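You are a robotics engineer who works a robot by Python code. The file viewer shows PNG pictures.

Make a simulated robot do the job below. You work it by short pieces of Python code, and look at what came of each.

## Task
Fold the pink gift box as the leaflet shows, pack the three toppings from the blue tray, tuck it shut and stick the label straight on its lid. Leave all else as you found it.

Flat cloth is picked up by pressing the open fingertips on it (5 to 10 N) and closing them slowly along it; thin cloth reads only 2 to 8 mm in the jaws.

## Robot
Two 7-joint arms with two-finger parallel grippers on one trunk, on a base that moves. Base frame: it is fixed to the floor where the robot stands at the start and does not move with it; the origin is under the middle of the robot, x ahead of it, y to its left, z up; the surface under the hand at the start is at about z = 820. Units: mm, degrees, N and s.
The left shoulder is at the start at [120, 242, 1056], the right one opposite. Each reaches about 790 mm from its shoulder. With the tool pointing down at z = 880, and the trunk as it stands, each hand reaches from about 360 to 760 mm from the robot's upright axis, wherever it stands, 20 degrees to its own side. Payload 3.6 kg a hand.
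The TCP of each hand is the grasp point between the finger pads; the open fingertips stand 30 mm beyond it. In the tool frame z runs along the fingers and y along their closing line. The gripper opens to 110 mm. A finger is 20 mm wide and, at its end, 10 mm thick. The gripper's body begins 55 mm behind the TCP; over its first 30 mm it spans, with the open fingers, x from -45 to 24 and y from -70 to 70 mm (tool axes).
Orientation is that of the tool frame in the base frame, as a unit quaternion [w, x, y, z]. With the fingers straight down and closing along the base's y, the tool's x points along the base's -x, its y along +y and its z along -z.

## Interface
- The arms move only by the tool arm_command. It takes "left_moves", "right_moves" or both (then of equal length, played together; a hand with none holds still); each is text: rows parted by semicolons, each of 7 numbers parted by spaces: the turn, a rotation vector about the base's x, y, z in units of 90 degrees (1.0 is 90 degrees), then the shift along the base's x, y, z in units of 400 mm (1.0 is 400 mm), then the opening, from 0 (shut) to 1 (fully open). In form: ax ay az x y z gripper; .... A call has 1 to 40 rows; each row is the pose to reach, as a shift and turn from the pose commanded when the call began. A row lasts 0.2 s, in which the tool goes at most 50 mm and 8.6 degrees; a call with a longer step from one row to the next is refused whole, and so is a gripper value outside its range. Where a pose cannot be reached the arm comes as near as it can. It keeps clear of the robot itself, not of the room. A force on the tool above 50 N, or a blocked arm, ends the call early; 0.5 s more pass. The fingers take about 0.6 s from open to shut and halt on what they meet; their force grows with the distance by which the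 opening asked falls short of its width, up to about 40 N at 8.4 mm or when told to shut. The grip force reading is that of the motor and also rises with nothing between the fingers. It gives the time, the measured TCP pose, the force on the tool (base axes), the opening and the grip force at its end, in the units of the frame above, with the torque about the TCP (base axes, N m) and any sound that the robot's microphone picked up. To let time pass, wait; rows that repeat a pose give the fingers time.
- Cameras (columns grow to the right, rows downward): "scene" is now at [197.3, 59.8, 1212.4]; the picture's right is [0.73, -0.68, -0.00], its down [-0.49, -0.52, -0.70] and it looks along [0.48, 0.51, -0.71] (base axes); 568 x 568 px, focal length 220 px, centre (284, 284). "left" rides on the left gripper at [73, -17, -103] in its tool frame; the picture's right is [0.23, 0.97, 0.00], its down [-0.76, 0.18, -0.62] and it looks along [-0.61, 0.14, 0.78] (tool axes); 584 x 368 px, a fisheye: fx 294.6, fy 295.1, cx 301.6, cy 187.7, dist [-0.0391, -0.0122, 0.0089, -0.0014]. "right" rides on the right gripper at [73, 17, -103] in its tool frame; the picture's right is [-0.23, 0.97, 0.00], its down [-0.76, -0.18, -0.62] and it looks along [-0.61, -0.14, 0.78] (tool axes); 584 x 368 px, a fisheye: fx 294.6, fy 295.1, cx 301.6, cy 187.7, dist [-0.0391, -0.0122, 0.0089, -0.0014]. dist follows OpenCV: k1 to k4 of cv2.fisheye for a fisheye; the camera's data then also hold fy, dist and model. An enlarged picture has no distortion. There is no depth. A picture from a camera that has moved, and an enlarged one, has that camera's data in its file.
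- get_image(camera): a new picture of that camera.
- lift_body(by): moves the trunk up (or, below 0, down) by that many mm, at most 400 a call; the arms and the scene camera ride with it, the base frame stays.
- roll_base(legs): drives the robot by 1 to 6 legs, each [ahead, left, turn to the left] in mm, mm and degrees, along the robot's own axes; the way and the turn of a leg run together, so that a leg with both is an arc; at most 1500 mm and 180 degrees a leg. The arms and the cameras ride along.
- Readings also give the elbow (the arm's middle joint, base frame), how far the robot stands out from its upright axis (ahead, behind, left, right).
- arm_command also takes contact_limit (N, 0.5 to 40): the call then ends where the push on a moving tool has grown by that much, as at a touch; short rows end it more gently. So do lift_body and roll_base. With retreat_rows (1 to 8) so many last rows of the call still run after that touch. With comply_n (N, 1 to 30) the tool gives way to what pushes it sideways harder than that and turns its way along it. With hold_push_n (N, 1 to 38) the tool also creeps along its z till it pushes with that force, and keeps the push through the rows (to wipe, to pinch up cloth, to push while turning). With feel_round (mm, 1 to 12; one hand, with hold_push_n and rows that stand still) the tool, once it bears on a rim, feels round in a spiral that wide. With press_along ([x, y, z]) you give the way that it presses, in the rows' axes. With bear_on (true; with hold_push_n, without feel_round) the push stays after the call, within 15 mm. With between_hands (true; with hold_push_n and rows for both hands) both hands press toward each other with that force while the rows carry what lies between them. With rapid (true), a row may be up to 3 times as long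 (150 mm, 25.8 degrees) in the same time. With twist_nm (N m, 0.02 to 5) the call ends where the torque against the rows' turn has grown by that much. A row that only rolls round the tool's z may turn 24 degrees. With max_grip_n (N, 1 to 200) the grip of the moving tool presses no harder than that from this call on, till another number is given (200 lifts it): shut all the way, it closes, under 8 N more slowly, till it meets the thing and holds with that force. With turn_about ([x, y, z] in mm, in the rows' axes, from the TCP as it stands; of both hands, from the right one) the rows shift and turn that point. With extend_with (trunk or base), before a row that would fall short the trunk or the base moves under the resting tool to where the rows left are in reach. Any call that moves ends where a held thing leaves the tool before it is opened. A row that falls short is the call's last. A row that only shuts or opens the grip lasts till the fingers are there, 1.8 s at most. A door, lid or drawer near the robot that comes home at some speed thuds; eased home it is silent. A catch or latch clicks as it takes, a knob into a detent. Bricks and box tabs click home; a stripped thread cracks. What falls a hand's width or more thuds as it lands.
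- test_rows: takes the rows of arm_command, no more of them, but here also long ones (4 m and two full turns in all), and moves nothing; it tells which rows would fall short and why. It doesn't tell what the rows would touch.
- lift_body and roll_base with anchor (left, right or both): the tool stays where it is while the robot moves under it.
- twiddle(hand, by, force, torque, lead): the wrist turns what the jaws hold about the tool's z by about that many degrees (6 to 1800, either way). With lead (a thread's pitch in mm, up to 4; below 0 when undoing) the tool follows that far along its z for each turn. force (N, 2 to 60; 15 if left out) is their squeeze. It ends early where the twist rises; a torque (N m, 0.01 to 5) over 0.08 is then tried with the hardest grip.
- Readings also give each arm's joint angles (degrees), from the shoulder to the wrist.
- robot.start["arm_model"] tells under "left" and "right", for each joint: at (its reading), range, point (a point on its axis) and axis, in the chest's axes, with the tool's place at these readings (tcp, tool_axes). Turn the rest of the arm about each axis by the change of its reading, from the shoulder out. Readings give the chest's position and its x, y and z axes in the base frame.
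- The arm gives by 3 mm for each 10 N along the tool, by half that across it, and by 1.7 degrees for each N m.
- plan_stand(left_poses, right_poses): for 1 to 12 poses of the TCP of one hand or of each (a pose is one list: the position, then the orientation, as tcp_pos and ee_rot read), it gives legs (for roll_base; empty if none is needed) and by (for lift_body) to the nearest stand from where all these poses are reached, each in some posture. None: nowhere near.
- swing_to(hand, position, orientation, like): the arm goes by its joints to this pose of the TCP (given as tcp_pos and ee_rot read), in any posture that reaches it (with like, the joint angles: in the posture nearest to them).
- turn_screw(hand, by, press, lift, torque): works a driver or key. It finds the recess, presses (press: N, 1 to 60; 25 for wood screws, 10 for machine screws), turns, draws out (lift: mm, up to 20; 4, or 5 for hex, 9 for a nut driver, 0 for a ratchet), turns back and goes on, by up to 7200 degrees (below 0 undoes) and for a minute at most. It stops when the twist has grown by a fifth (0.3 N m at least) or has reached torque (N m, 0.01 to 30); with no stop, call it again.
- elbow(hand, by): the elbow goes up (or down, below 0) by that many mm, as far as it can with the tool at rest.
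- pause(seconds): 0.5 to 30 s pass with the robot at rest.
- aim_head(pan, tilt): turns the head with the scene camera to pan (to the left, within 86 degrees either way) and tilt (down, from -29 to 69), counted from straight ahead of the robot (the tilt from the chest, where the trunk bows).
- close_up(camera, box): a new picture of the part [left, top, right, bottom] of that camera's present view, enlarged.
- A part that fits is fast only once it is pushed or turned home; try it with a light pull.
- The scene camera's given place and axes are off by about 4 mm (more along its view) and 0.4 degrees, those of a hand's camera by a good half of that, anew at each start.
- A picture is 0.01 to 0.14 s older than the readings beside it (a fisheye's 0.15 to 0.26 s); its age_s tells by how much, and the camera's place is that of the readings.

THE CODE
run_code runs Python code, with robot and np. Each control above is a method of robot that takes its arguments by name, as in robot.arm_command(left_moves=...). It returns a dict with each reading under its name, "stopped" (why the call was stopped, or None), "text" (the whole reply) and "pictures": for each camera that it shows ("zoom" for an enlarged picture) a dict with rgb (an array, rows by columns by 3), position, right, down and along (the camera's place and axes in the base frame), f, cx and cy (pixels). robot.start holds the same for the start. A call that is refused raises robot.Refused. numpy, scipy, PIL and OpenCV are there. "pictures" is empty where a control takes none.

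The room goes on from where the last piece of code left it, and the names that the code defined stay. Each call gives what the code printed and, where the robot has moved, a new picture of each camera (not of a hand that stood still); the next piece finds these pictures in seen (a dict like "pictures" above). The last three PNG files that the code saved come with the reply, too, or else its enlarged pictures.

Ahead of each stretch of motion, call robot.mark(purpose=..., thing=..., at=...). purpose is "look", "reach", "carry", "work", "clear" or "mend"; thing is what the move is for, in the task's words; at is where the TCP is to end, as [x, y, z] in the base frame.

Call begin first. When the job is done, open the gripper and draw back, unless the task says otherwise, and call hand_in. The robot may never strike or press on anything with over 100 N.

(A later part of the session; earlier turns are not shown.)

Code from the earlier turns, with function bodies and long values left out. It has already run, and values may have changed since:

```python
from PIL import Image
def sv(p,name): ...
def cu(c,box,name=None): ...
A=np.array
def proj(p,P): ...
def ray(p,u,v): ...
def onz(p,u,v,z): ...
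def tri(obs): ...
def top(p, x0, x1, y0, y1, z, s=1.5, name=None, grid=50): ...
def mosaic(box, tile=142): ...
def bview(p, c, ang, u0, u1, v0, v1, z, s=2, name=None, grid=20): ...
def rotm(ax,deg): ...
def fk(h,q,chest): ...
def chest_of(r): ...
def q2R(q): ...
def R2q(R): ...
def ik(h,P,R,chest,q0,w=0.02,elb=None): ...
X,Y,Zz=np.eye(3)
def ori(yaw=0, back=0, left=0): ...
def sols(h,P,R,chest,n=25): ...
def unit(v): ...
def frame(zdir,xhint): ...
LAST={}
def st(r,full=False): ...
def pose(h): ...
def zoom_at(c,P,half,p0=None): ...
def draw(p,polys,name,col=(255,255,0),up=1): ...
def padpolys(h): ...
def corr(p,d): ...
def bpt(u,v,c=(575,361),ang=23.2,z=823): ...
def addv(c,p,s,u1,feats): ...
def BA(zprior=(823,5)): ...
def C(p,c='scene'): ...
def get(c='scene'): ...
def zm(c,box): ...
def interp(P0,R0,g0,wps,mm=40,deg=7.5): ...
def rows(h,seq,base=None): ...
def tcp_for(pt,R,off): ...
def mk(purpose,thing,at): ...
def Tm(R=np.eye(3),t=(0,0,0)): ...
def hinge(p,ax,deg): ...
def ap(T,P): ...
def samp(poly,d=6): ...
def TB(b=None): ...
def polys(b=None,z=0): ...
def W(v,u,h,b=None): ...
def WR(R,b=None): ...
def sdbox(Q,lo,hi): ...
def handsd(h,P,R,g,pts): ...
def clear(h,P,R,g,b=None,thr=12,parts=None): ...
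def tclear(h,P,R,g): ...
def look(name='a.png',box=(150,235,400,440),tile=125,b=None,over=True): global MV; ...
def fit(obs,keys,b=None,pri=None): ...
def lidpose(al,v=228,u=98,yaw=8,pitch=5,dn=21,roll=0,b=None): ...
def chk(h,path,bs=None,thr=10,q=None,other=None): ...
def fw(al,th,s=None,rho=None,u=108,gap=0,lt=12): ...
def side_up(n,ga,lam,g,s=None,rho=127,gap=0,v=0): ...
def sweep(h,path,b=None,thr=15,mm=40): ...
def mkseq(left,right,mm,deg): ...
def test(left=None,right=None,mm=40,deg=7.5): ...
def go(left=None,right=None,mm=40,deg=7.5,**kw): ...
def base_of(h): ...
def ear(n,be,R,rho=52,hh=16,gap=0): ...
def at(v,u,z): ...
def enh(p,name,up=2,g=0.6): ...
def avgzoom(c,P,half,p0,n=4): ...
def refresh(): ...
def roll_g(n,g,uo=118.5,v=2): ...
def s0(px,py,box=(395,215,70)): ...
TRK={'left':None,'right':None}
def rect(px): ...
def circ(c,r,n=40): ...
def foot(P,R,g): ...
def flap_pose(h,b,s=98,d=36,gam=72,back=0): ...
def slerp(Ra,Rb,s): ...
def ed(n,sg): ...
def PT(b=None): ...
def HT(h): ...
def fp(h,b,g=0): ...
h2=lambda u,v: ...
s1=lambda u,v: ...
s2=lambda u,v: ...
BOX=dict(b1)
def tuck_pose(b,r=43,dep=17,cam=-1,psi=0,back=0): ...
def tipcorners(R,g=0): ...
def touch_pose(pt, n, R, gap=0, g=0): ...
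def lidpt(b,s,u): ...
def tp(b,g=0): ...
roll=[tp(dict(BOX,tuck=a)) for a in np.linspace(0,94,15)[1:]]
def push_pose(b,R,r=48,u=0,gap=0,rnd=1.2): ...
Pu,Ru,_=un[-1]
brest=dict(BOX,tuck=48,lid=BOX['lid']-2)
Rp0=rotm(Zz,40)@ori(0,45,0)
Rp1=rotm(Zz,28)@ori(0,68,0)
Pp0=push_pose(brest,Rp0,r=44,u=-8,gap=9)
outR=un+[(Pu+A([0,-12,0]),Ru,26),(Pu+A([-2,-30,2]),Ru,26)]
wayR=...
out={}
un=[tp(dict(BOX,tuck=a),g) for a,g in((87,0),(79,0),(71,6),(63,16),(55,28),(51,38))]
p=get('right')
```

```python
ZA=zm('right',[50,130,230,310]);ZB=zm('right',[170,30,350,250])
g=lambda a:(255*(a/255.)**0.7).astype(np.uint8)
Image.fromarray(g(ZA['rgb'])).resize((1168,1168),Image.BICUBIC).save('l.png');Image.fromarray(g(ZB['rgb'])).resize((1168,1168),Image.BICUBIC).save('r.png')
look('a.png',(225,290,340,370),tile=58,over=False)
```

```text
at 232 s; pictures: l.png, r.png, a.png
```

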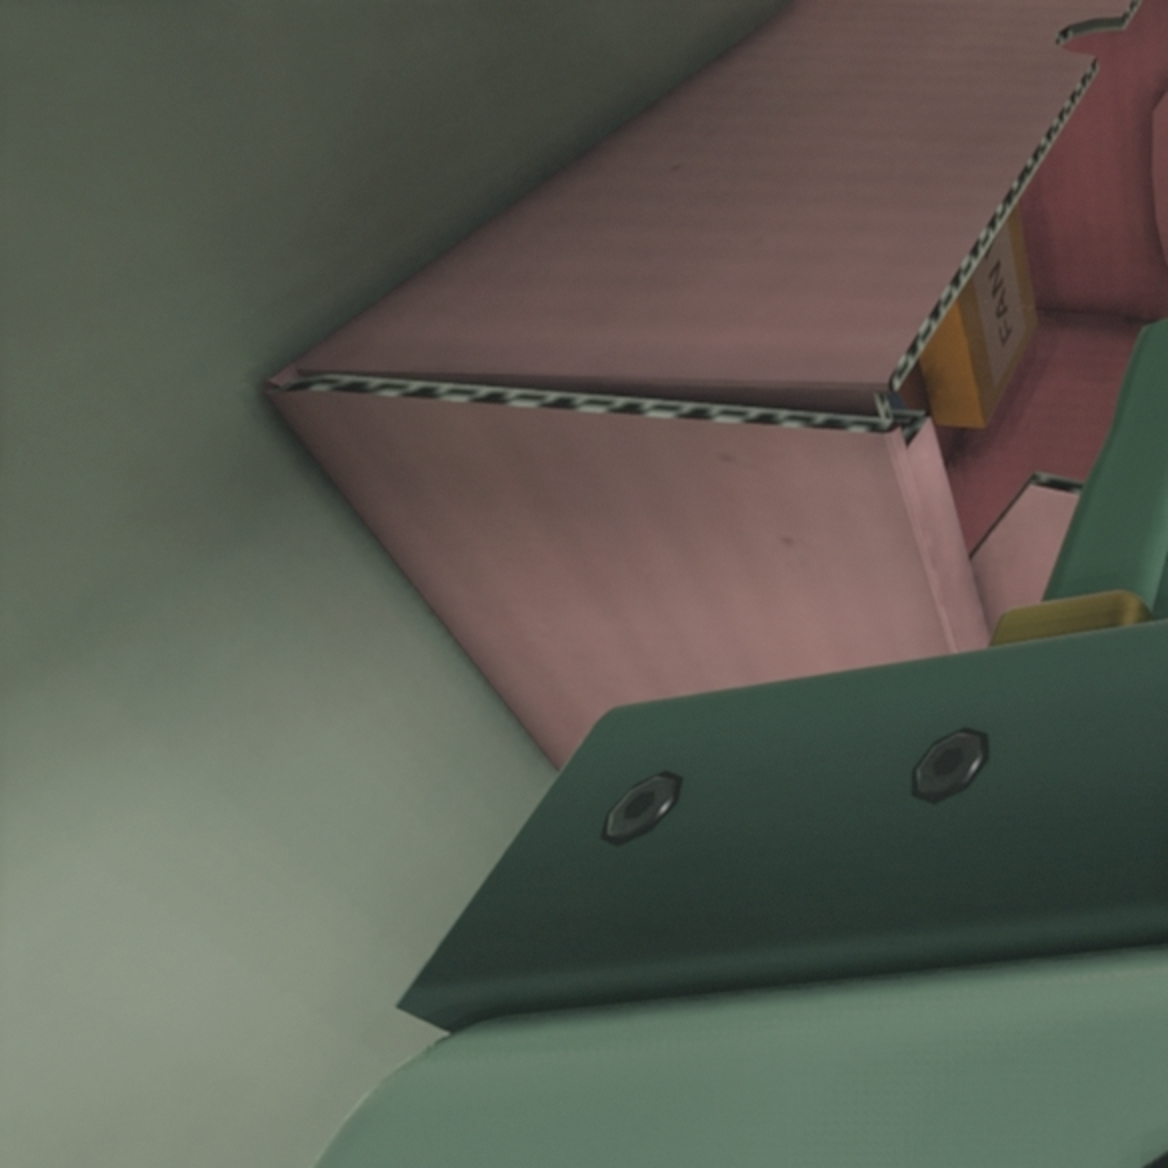

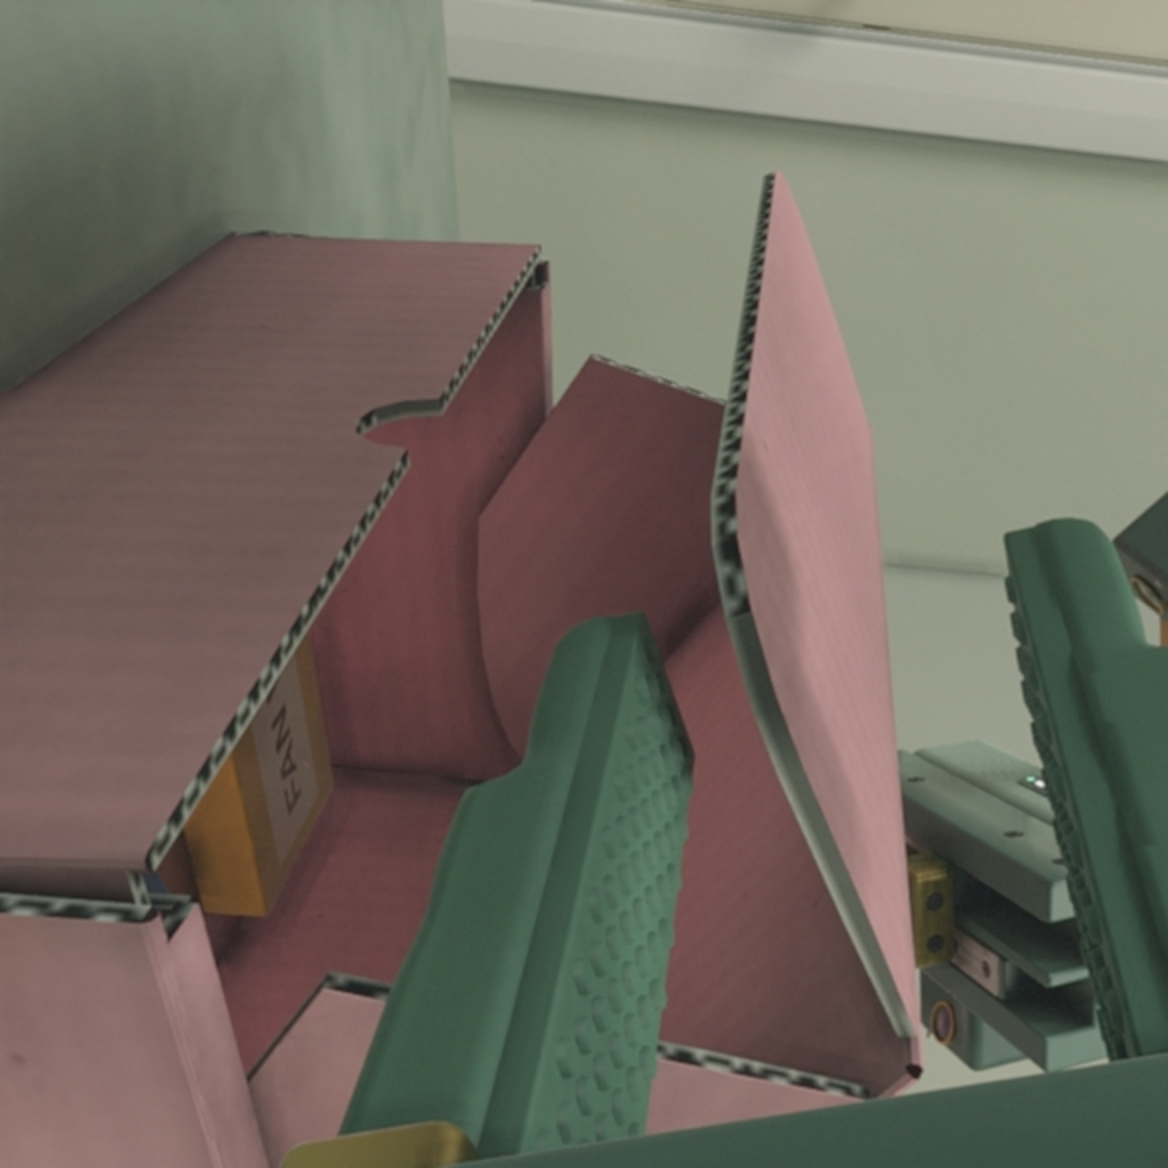

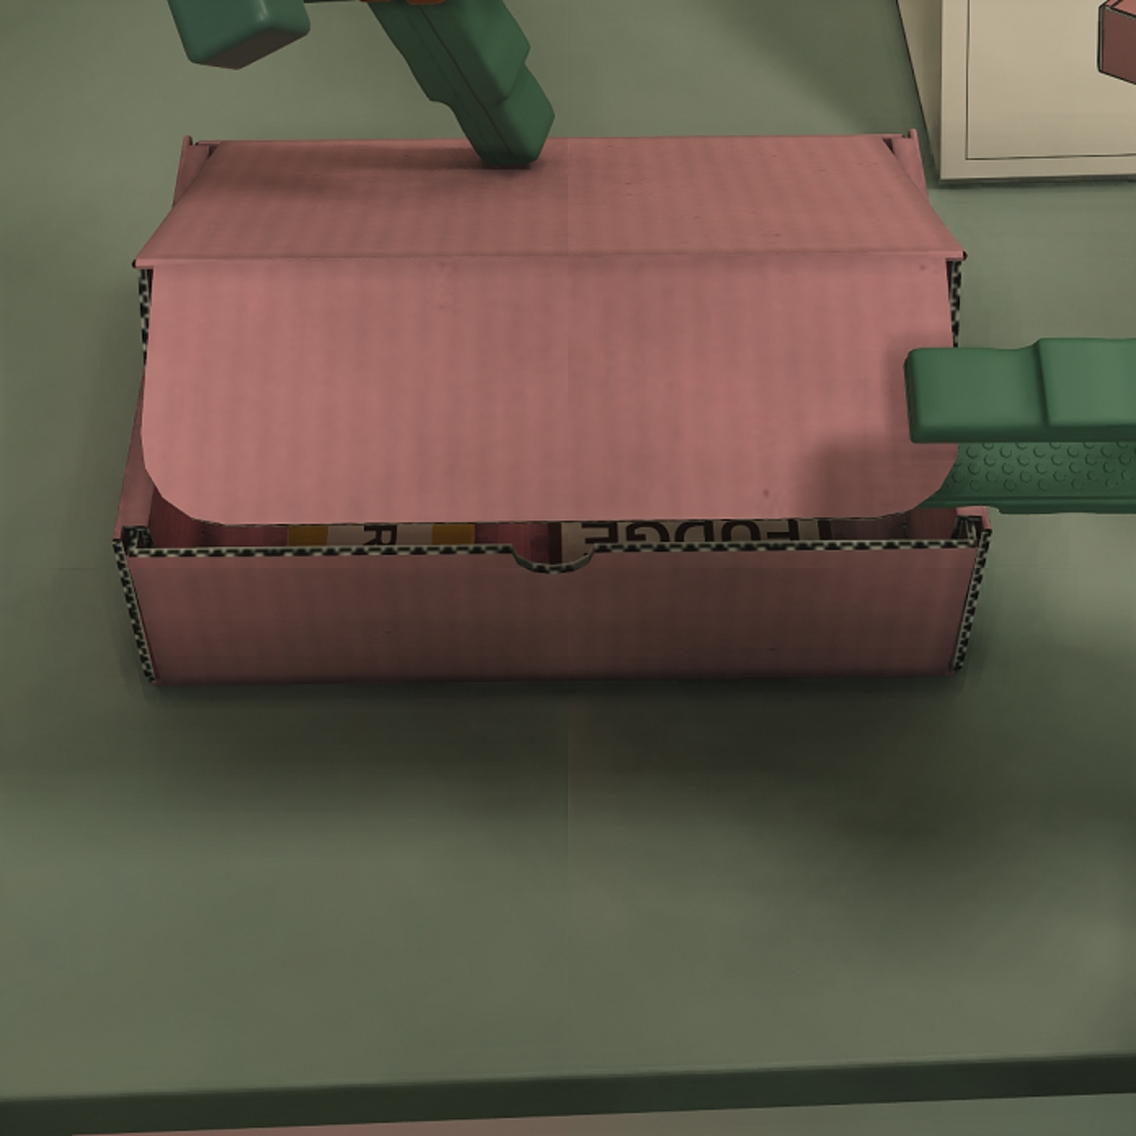

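```python
Ti=np.linalg.inv(TB())
for nm,o in {'F top R':[(ZB,*h2(154,862)),(MV,974,543)],'F top L':[(ZB,*h2(539,247)),(MV,130,553)],'notch R':[(ZB,*h2(405,455)),(MV,594,549)],'notch L':[(ZB,*h2(443,402)),(MV,513,550)],
 'crease R':[(ZB,*h2(914,1071)),(MV,963,256)],'SR top':[(ZA,*h2(890,428)),(MV,986,534)],'bot R':[(ZA,*h2(275,384)),(MV,958,671)],'tip R':[(ZB,*h2(724,490)),(MV,880,516)],'tip L':[(ZB,*h2(771,175)),(MV,222,523)]}.items():
    Xp,e=tri(o);print(nm,np.round(ap(Ti,Xp),1),np.round(e,1))
obs=[(ZB,'lid',(289.4,-105,-1.5),h2(914,1071)),(MV,'lid',(289.4,-105,-1.5),(963,256)),(MV,'lid',(289.4,105,-1.5),(137,263)),(ZB,'tuck',(354.8,-77,-1.5),h2(724,490)),(ZB,'tuck',(354.8,77,-1.5),h2(771,175)),
(MV,'tuck',(354.8,-77,-3),(880,516)),(MV,'tuck',(354.8,77,-3),(222,523)),(ZB,'fL',(261,166,0),h2(593,357)),(ZB,'fR',(261,-166,-1.5),h2(330,981)),
(MV,'B',(146.4,112.7,-1.5),(198,143)),(MV,'B',(146.4,-112.7,-1.5),(902,136)),(ZB,'F',(-146.4,-112.7,-1.5),h2(154,862)),(ZB,'F',(-146.4,112.7,-1.5),h2(539,247)),(MV,'F',(-146.4,-112.7,-1.5),(974,543)),(MV,'F',(-146.4,112.7,-1.5),(130,553)),
(ZA,'base',(-75.5,-116,-1.5),h2(275,384)),(MV,'base',(-75.5,-116,-1.5),(958,671)),(MV,'base',(-75.5,116,-1.5),(150,681))]
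b1=fit(obs,['x','y','a','B','lid','tuck','F']);print(180-b1['B']-b1['lid'])
```

```text
F top R [ -80.7 -110.6   72.6] [0.1 0.1]
F top L [-82.5 112.7  71.3] [1.2 1.2]
notch R [-81.6  -9.9  71.5] [0.6 0.6]
notch L [-82.5  11.5  72.6] [0.6 0.6]
crease R [ -49.6 -103.2  151. ] [0. 0.]
SR top [ -77.4 -114.5   72.5] [0.3 0.3]
bot R [ -77.2 -114.9    2.8] [1.2 1.2]
tip R [-108.9  -77.6  124.9] [0.1 0.1]
tip L [-108.9   79.6  123.9] [0.1 0.1]
{'x': 572.4, 'y': 202.3, 'a': 0.4, 'B': 92.4, 'lid': 54.1, 'tuck': 57.6, 'F': 84.4} res [-0.1  0.4 -0.  -0.5 -1.7 -0.3 -0.5 -0.9  0.4 -0.6 -2.1  0.3  0.8  0.3
  0.8  1.8 -0.2  0.1 -1.   0.3 -0.3  0.6 -2.4  0.5  0.4  2.   0.2  1.
 -1.6  0.8 -1.8  3.4 -1.5  1.5 -0.3  1.3]
33.49592896283644
at 232 s; pictures: none, as the robot has not moved
```

```python
BOX=dict(b1)
TRK['right']=None
Pu,Ru=pose('right')
Rp0=rotm(Zz,42)@ori(0,52,0);Rp1=rotm(Zz,32)@ori(0,70,0)
Pp0=push_pose(BOX,Rp0,r=45,u=0,gap=8)
outR=[(Pu+A([0,-26,0]),Ru,36,2)]
wayR=[(Pu+A([-14,-30,24]),slerp(Ru,Rp0,0.25),16),(Pu+A([-24,14,40]),slerp(Ru,Rp0,0.6),0),(Pp0+A([-5,-22,9]),Rp0,0),(Pp0,Rp0,0)]
sweep('right',outR+wayR,thr=14,mm=20)
t=test(right=outR+wayR,deg=8.2)
if 'every row' in t:
    mk('reach','pink gift box tuck flap',Pp0)
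    r=go(right=outR+wayR,deg=8.2)
    look('a.png',(225,290,340,370),tile=58)
    p=get('right');draw(p,polys(z=-3),'r.png',up=2)
```

```text
right sweep {'f-:tuck': (7.3, 25), 'f+:tuck': (9.8, 25)}
14 rows: every row is in reach
time_s: 235.6 | left_tcp_pos: [617.1, 222.0, 946.9] | left_force: [0.5, -0.3, 0.7] | left_opening: 0.0 | right_tcp_pos: [457.6, 184.5, 987.2] | right_force: [-0.8, -0.5, 0.0] | right_opening: 0.3 | right_gripper_force: 31.4 | right_joint angles: [16.8, -5.6, -22.7, 125.2, 47.0, -104.3, 18.8] | stops so far: 1, the hardest at 87 N
    right off [ 0.5 -1.3 -1.2] 0.3
at 236 s; pictures: scene, right, a.png, r.png
```

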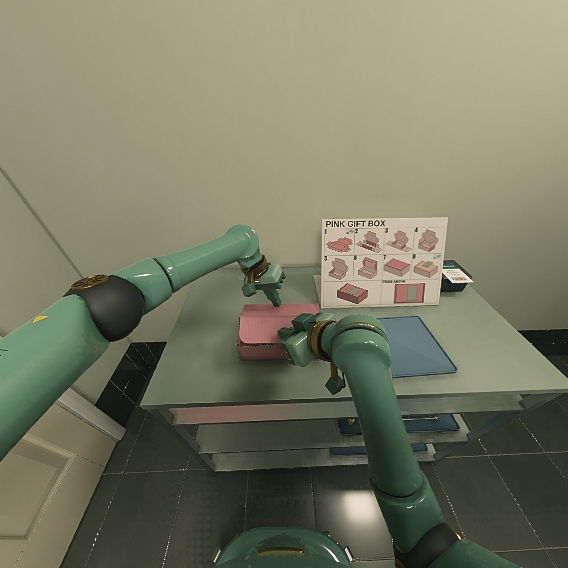

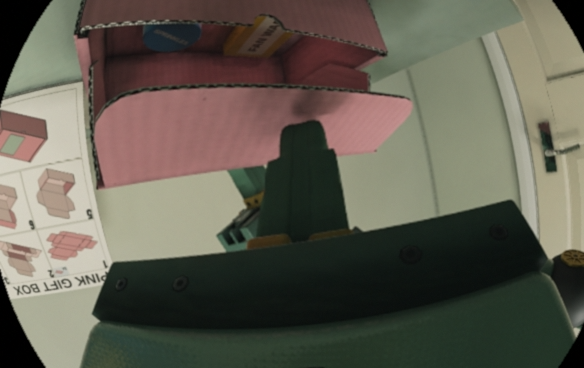

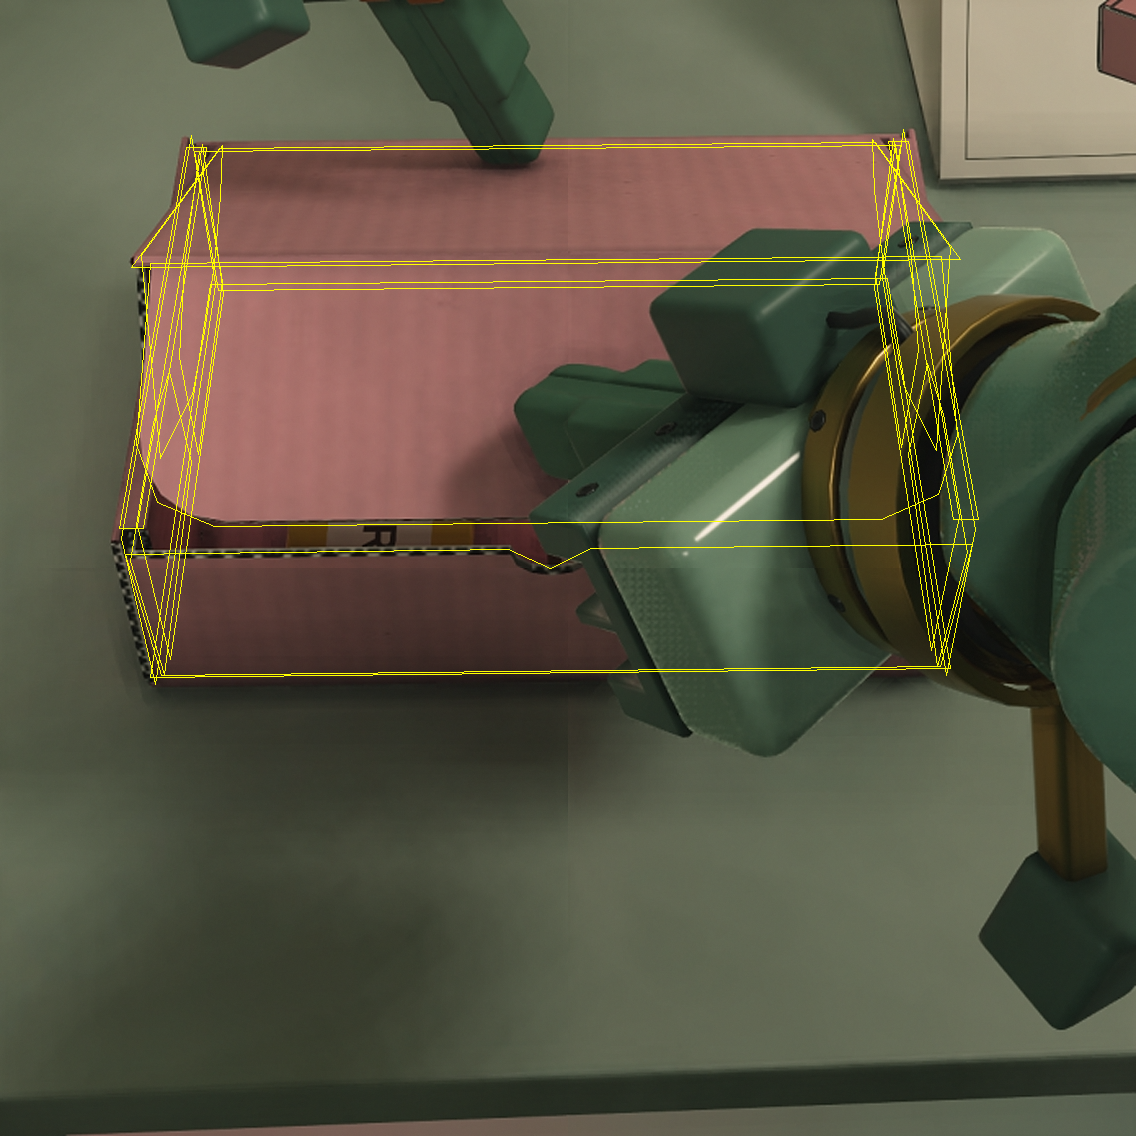

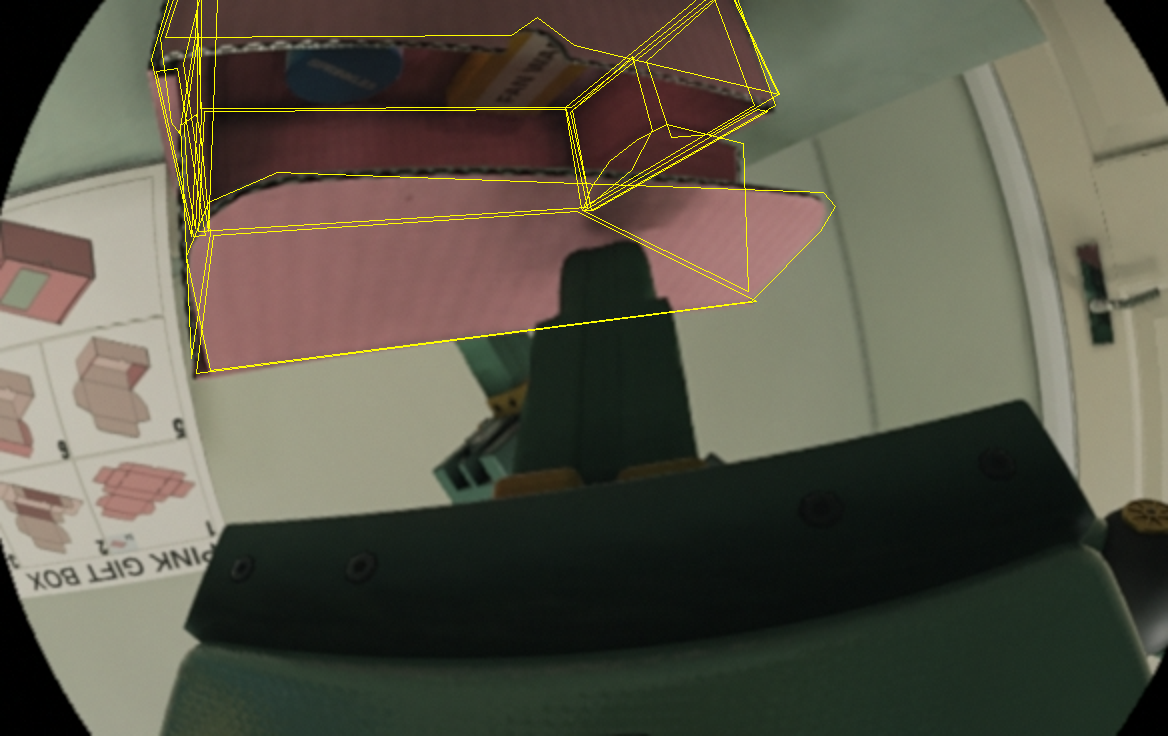

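```python
TRK['right']=TRK['left']=None
Rp1=rotm(Zz,38)@ori(0,70,0)
PL0,RL0=pose('left')
pr=[];pl=[]
for s in np.linspace(0,1,8):
    b=dict(BOX,tuck=57.6+(103-57.6)*s,lid=BOX['lid']+0.7*s);R=slerp(Rp0,Rp1,s)
    pr.append((push_pose(b,R,r=45+3*s,u=3),R,0));pl.append((PL0+A([0,0,-2.0*s]),RL0,0))
t=test(left=pl,right=pr)
if 'every row' in t:
    mk('work','pink gift box tuck flap',pr[-1][0])
    r=go(left=pl,right=pr,contact_limit=10)
    bexp=b
    look('a.png',(225,290,340,370),tile=58,b=b)
    p=get('right');draw(p,polys(b,z=-3),'r.png',up=2)
```

```text
8 rows: every row is in reach
time_s: 238.2 | left_tcp_pos: [616.8, 222.6, 946.5] | left_force: [2.5, 0.4, 2.6] | left_opening: 0.0 | left_gripper_force: 27.9 | left_joint angles: [85.7, 6.2, -86.2, 43.7, 122.8, -83.3, 37.9] | right_tcp_pos: [474.3, 186.9, 942.0] | right_force: [-2.9, 0.7, 1.4] | right_opening: 0.3 | right_gripper_force: 30.9 | right_joint angles: [6.8, 1.7, -24.8, 117.5, 32.8, -56.4, -0.2] | stops so far: 1, the hardest at 87 N
    left off [-0.3  0.6  1.6] 0.2
    right off [-2.3 -0.6  2.8] 0.2
at 238 s; pictures: scene, right, a.png, r.png
```

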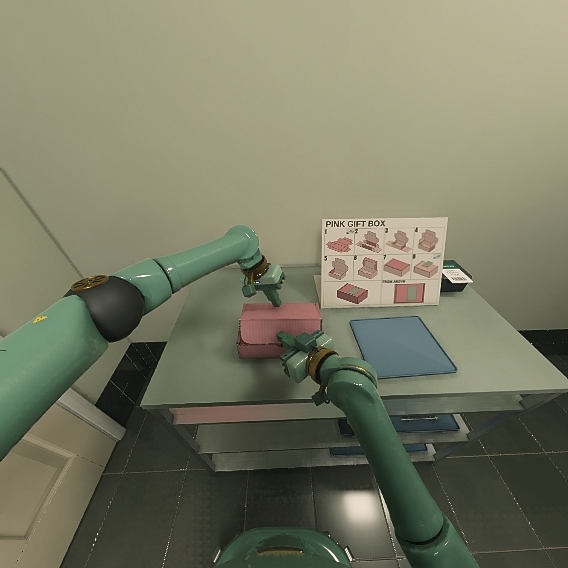

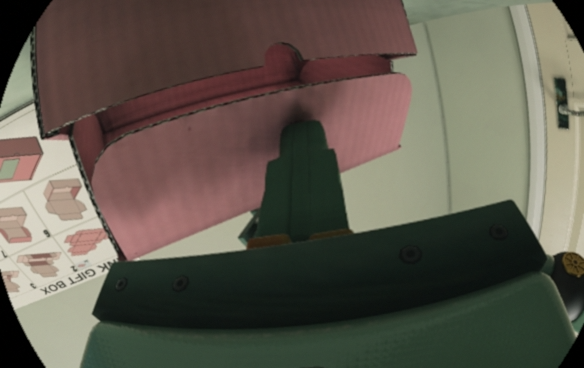

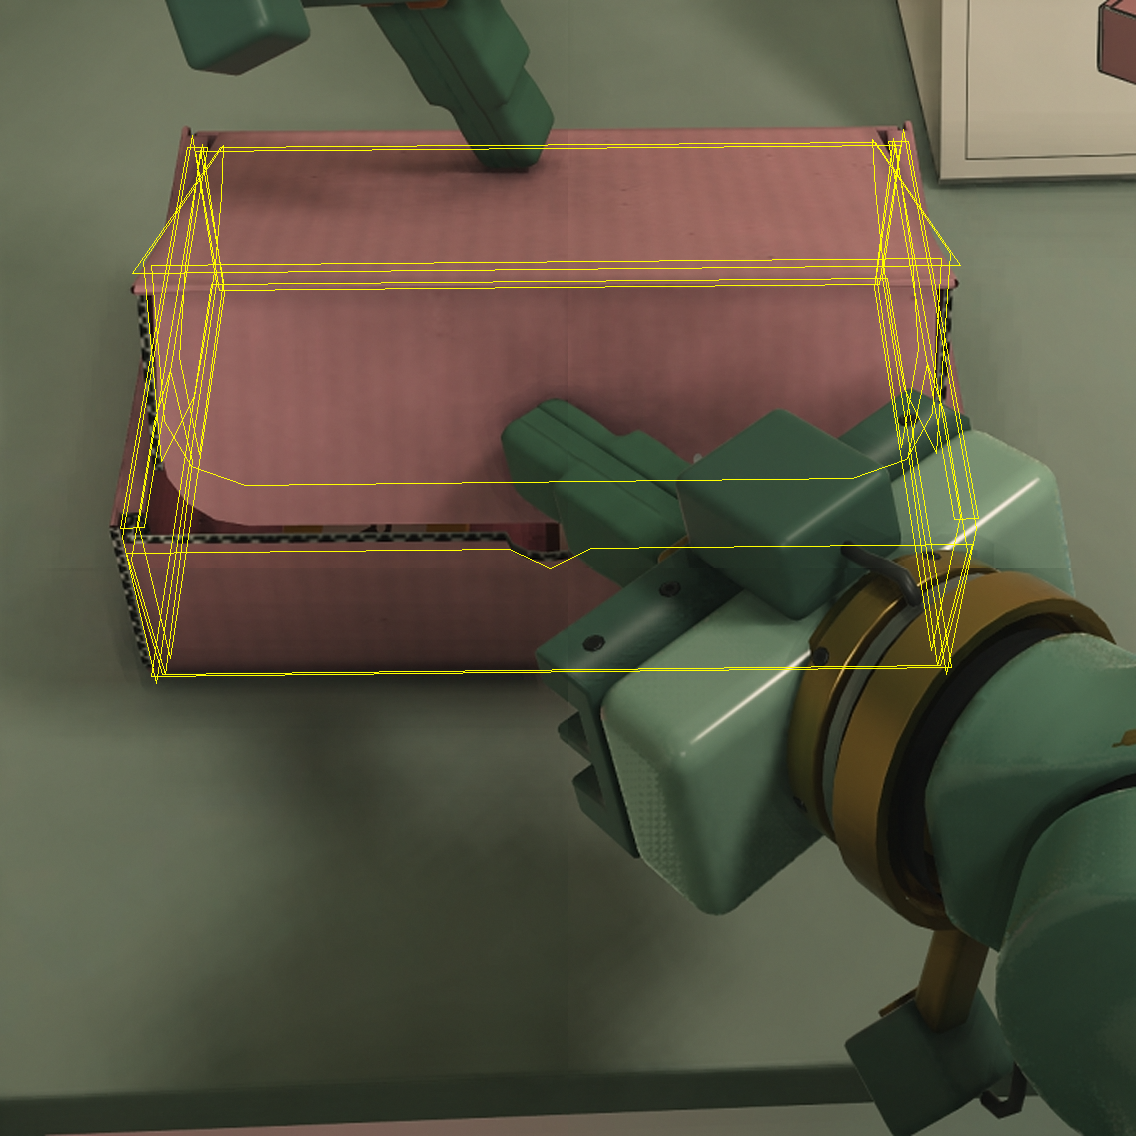

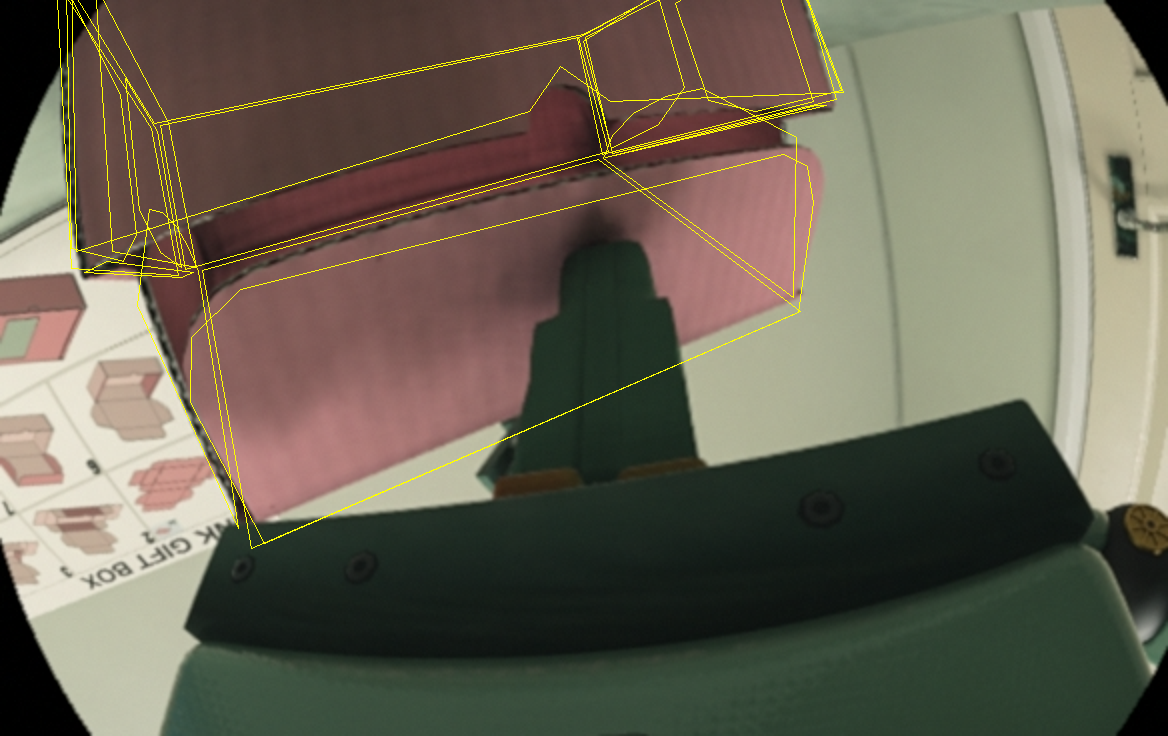

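```python
ZA=zm('right',[20,90,200,270]);ZB=zm('right',[250,10,430,190])
Image.fromarray(g(ZA['rgb'])).resize((1168,1168),Image.BICUBIC).save('l.png');Image.fromarray(g(ZB['rgb'])).resize((1168,1168),Image.BICUBIC).save('r.png')
look('a.png',(225,290,340,370),tile=58,over=False)
print(st(robot.pause(seconds=0.5))['text'][:0]) if False else None
```

```text
at 238 s; pictures: l.png, r.png, a.png
```

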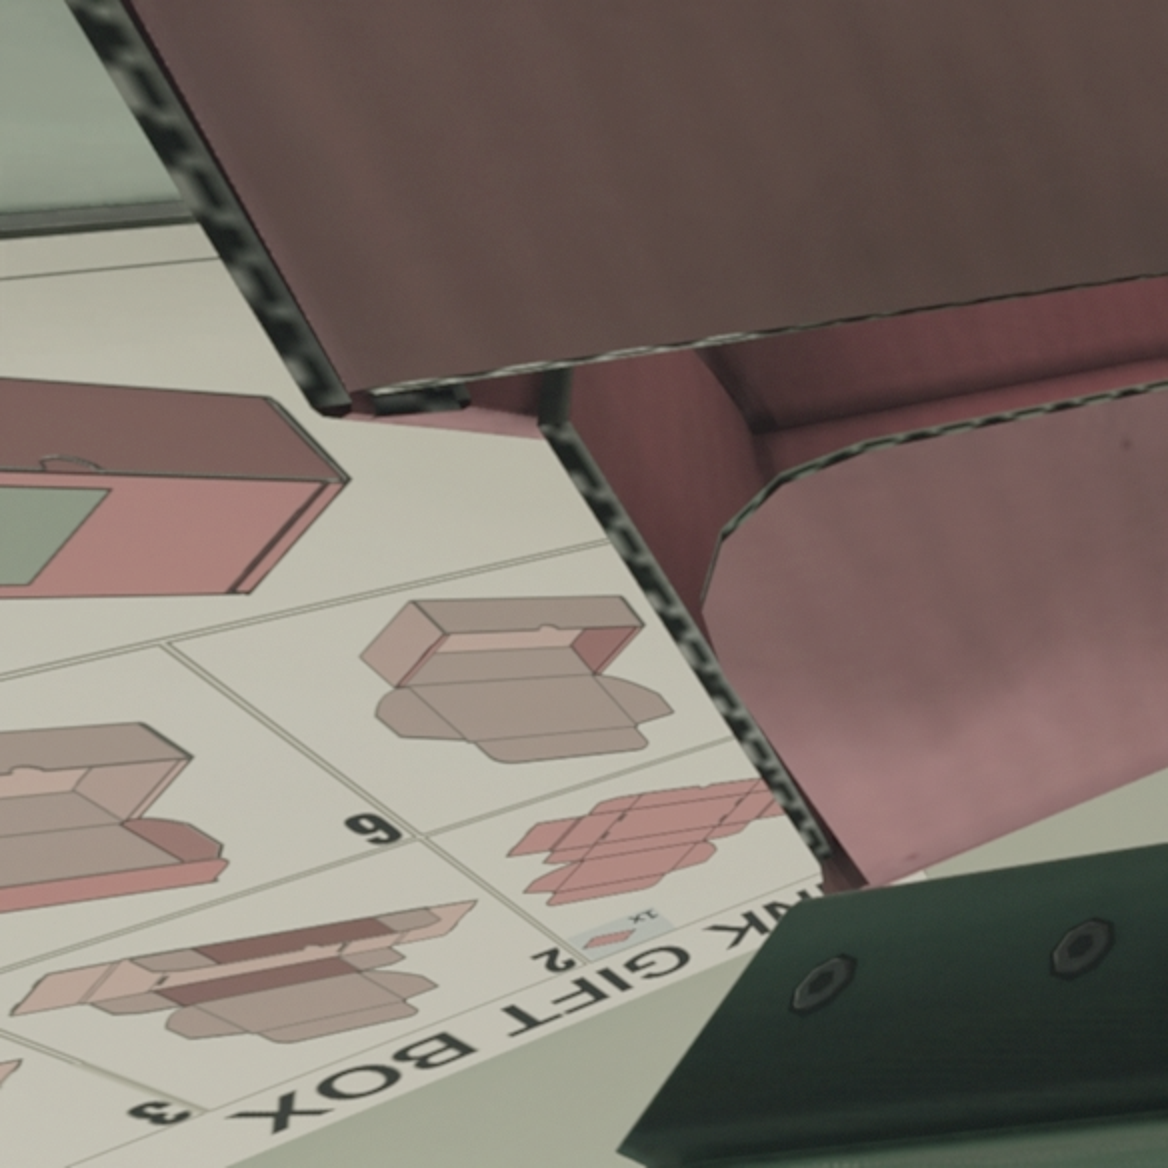

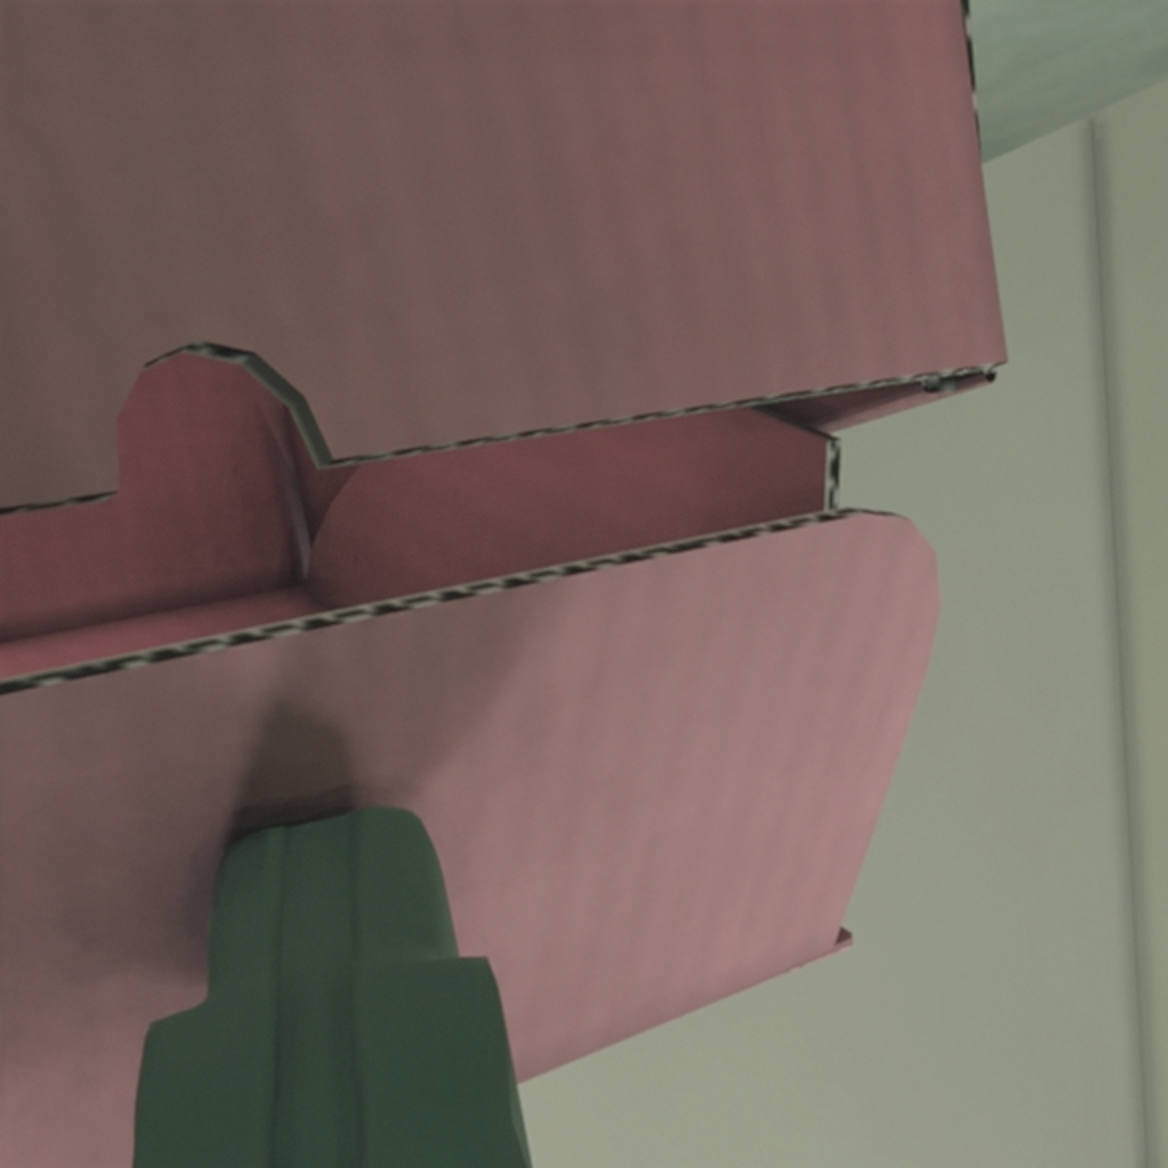

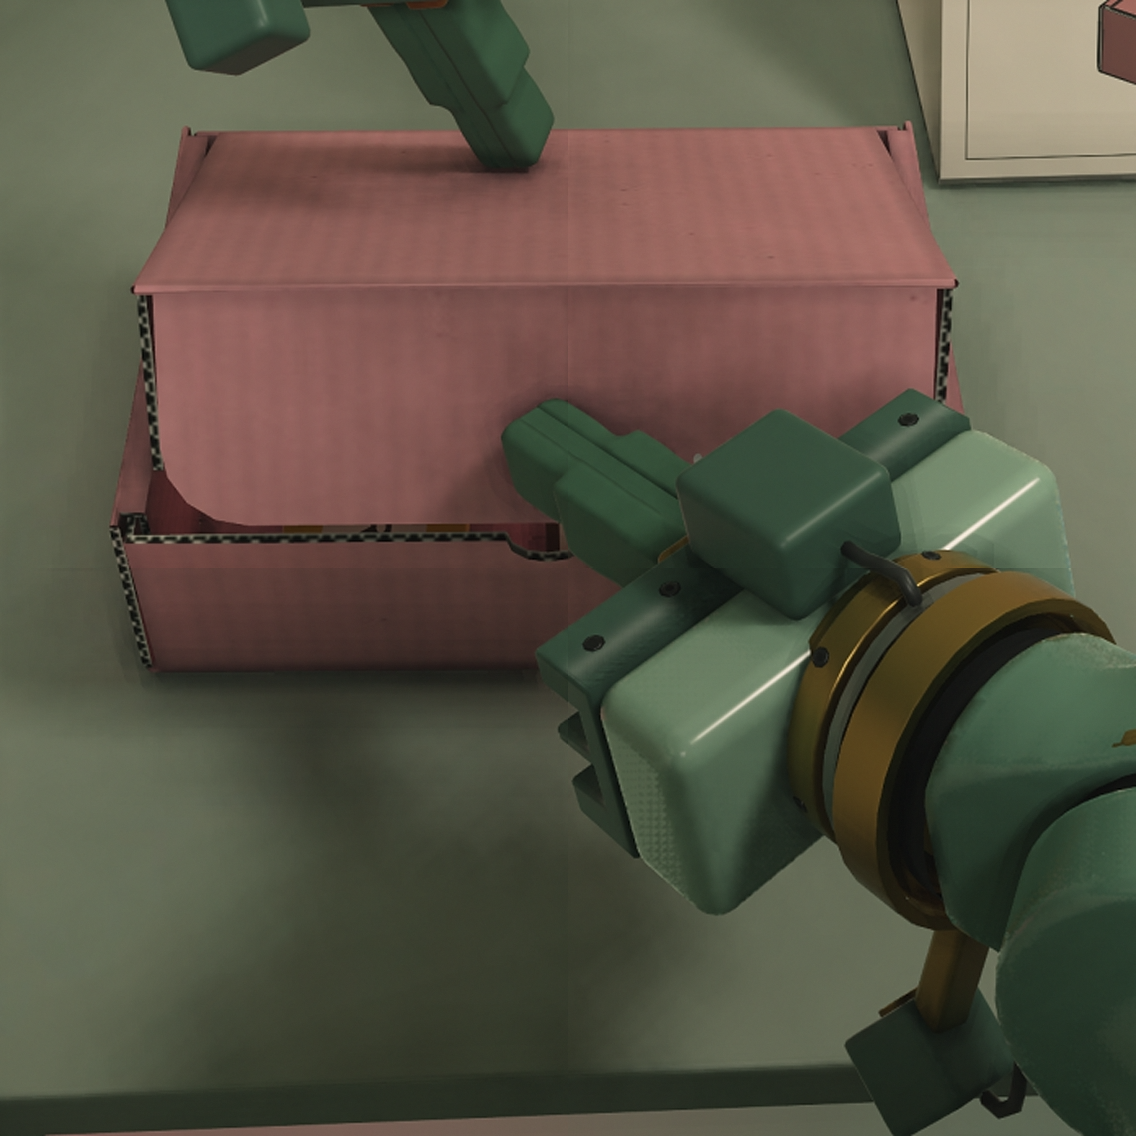

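```python
obs=[(MV,'lid',(289.4,-105,-1.5),(955,284)),(MV,'lid',(289.4,105,-1.5),(135,290)),(ZB,'lid',(289.4,105,-1.5),h2(848,938)),
(ZA,'tuck',(354.8,-77,-3),h2(868,449)),(ZB,'tuck',(354.8,77,-3),h2(842,516)),(MV,'tuck',(354.8,77,-3),(247,525)),
(ZB,'fL',(261,166,-1.5),h2(833,438)),(ZA,'fR',(261,-166,-1.5),h2(555,425)),(MV,'fL',(261,166,-1.5),(158,470)),
(MV,'B',(146.4,112.7,-1.5),(196,134)),(MV,'B',(146.4,-112.7,-1.5),(898,128)),
(ZB,'F',(-147.4,112.7,-3),h2(1003,362)),(ZA,'F',(-147.4,-112.7,-3),h2(355,388)),(ZB,'F',(-147.4,11,-1.5),h2(324,463)),(MV,'F',(-147.4,11,-1.5),(508,539)),(MV,'F',(-147.4,112.7,-1.5),(128,540)),
(MV,'base',(-75.5,116,-1.5),(148,667))]
b1=fit(obs,['x','y','a','B','lid','tuck','F']);print(180-b1['B']-b1['lid'])
def rep(b):
    T=PT(b);Ti=np.linalg.inv(TB(b))
    print('tip outer',np.round(ap(Ti@T['tuck'],[354.8,0,-3]),1),'tip inner',np.round(ap(Ti@T['tuck'],[354.8,0,0]),1),'wall inner top',np.round(ap(Ti@T['F'],[-147.4,0,0]),1),'crease',np.round(ap(Ti@T['lid'],[289.4,0,-1.5]),1))
rep(b1)
Ti=np.linalg.inv(TB(b1))
for nm,o in {'tip L':[(ZB,*h2(842,516)),(MV,247,525)],'notch':[(ZB,*h2(324,463)),(MV,508,539)]}.items():
    Xp,e=tri(o);print(nm,np.round(ap(Ti,Xp),1),np.round(e,1))
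for h,n in(('left','lid'),('right','tuck')):
    P,R=pose(h);print(h,np.round(ap(np.linalg.inv(PT(b1)[n]),P+tipcorners(R)),1).tolist())
```

```text
{'x': 577.1, 'y': 202.9, 'a': 0.2, 'B': 93.3, 'lid': 56.8, 'tuck': 93.4, 'F': 84.8} res [ 0.6 -1.5 -0.9 -1.5  0.2 -0.6  0.2 -0.8  1.9 -1.9  1.2 -0.9  0.5 -0.4
 -0.   0.3  0.1 -1.  -0.2  0.3  0.2  0.7  0.7 -2.  -1.4 -0.2 -0.8 -0.8
 -0.5 -2.  -1.1 -1.4  0.4  0.5]
29.912505514817447
tip outer [-86.4   0.   85.3] tip inner [-83.8   0.   84. ] wall inner top [-79.2  -0.   71.8] crease [-55.8   0.  143.2]
tip L [-86.1  77.1  85.8] [1.7 1.7]
notch [-83.4  10.2  72.7] [0.3 0.3]
left [[180.4, -3.7, -15.9], [170.9, 13.7, -13.1], [195.3, 2.6, -4.2], [185.8, 20.0, -1.4]]
right [[318.4, -4.0, -4.7], [323.8, 11.7, -15.7], [337.6, -8.2, -1.2], [343.1, 7.6, -12.2]]
at 238 s; pictures: none, as the robot has not moved
```

```python
BOX=dict(b1)
TRK['right']=None
P0,R0=pose('right')
P1=P0+A([11,0,-3.5])
r=go(right=[(P1,R0,0,3)],contact_limit=8)
def views(boxA=[20,90,200,270],boxB=[250,10,430,190]):
    global ZA,ZB
    ZA=zm('right',boxA);ZB=zm('right',boxB)
    Image.fromarray(g(ZA['rgb'])).resize((1168,1168),Image.BICUBIC).save('l.png');Image.fromarray(g(ZB['rgb'])).resize((1168,1168),Image.BICUBIC).save('r.png')
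    look('a.png',(225,290,340,370),tile=58,over=False)
views()
```

```text
time_s: 239.3 | left_tcp_pos: [616.9, 222.6, 946.8] | left_force: [3.5, 0.3, 3.6] | left_opening: 0.0 | right_tcp_pos: [485.6, 186.6, 937.8] | right_force: [-5.6, -0.5, 1.6] | right_opening: 0.3 | right_gripper_force: 30.2 | right_joint angles: [8.6, 2.3, -24.5, 114.9, 33.9, -54.8, -1.0] | stops so far: 1, the hardest at 87 N
    right off [ 0.3 -0.3 -0.7] 0.2
at 239 s; pictures: scene, right, l.png, r.png, a.png
```

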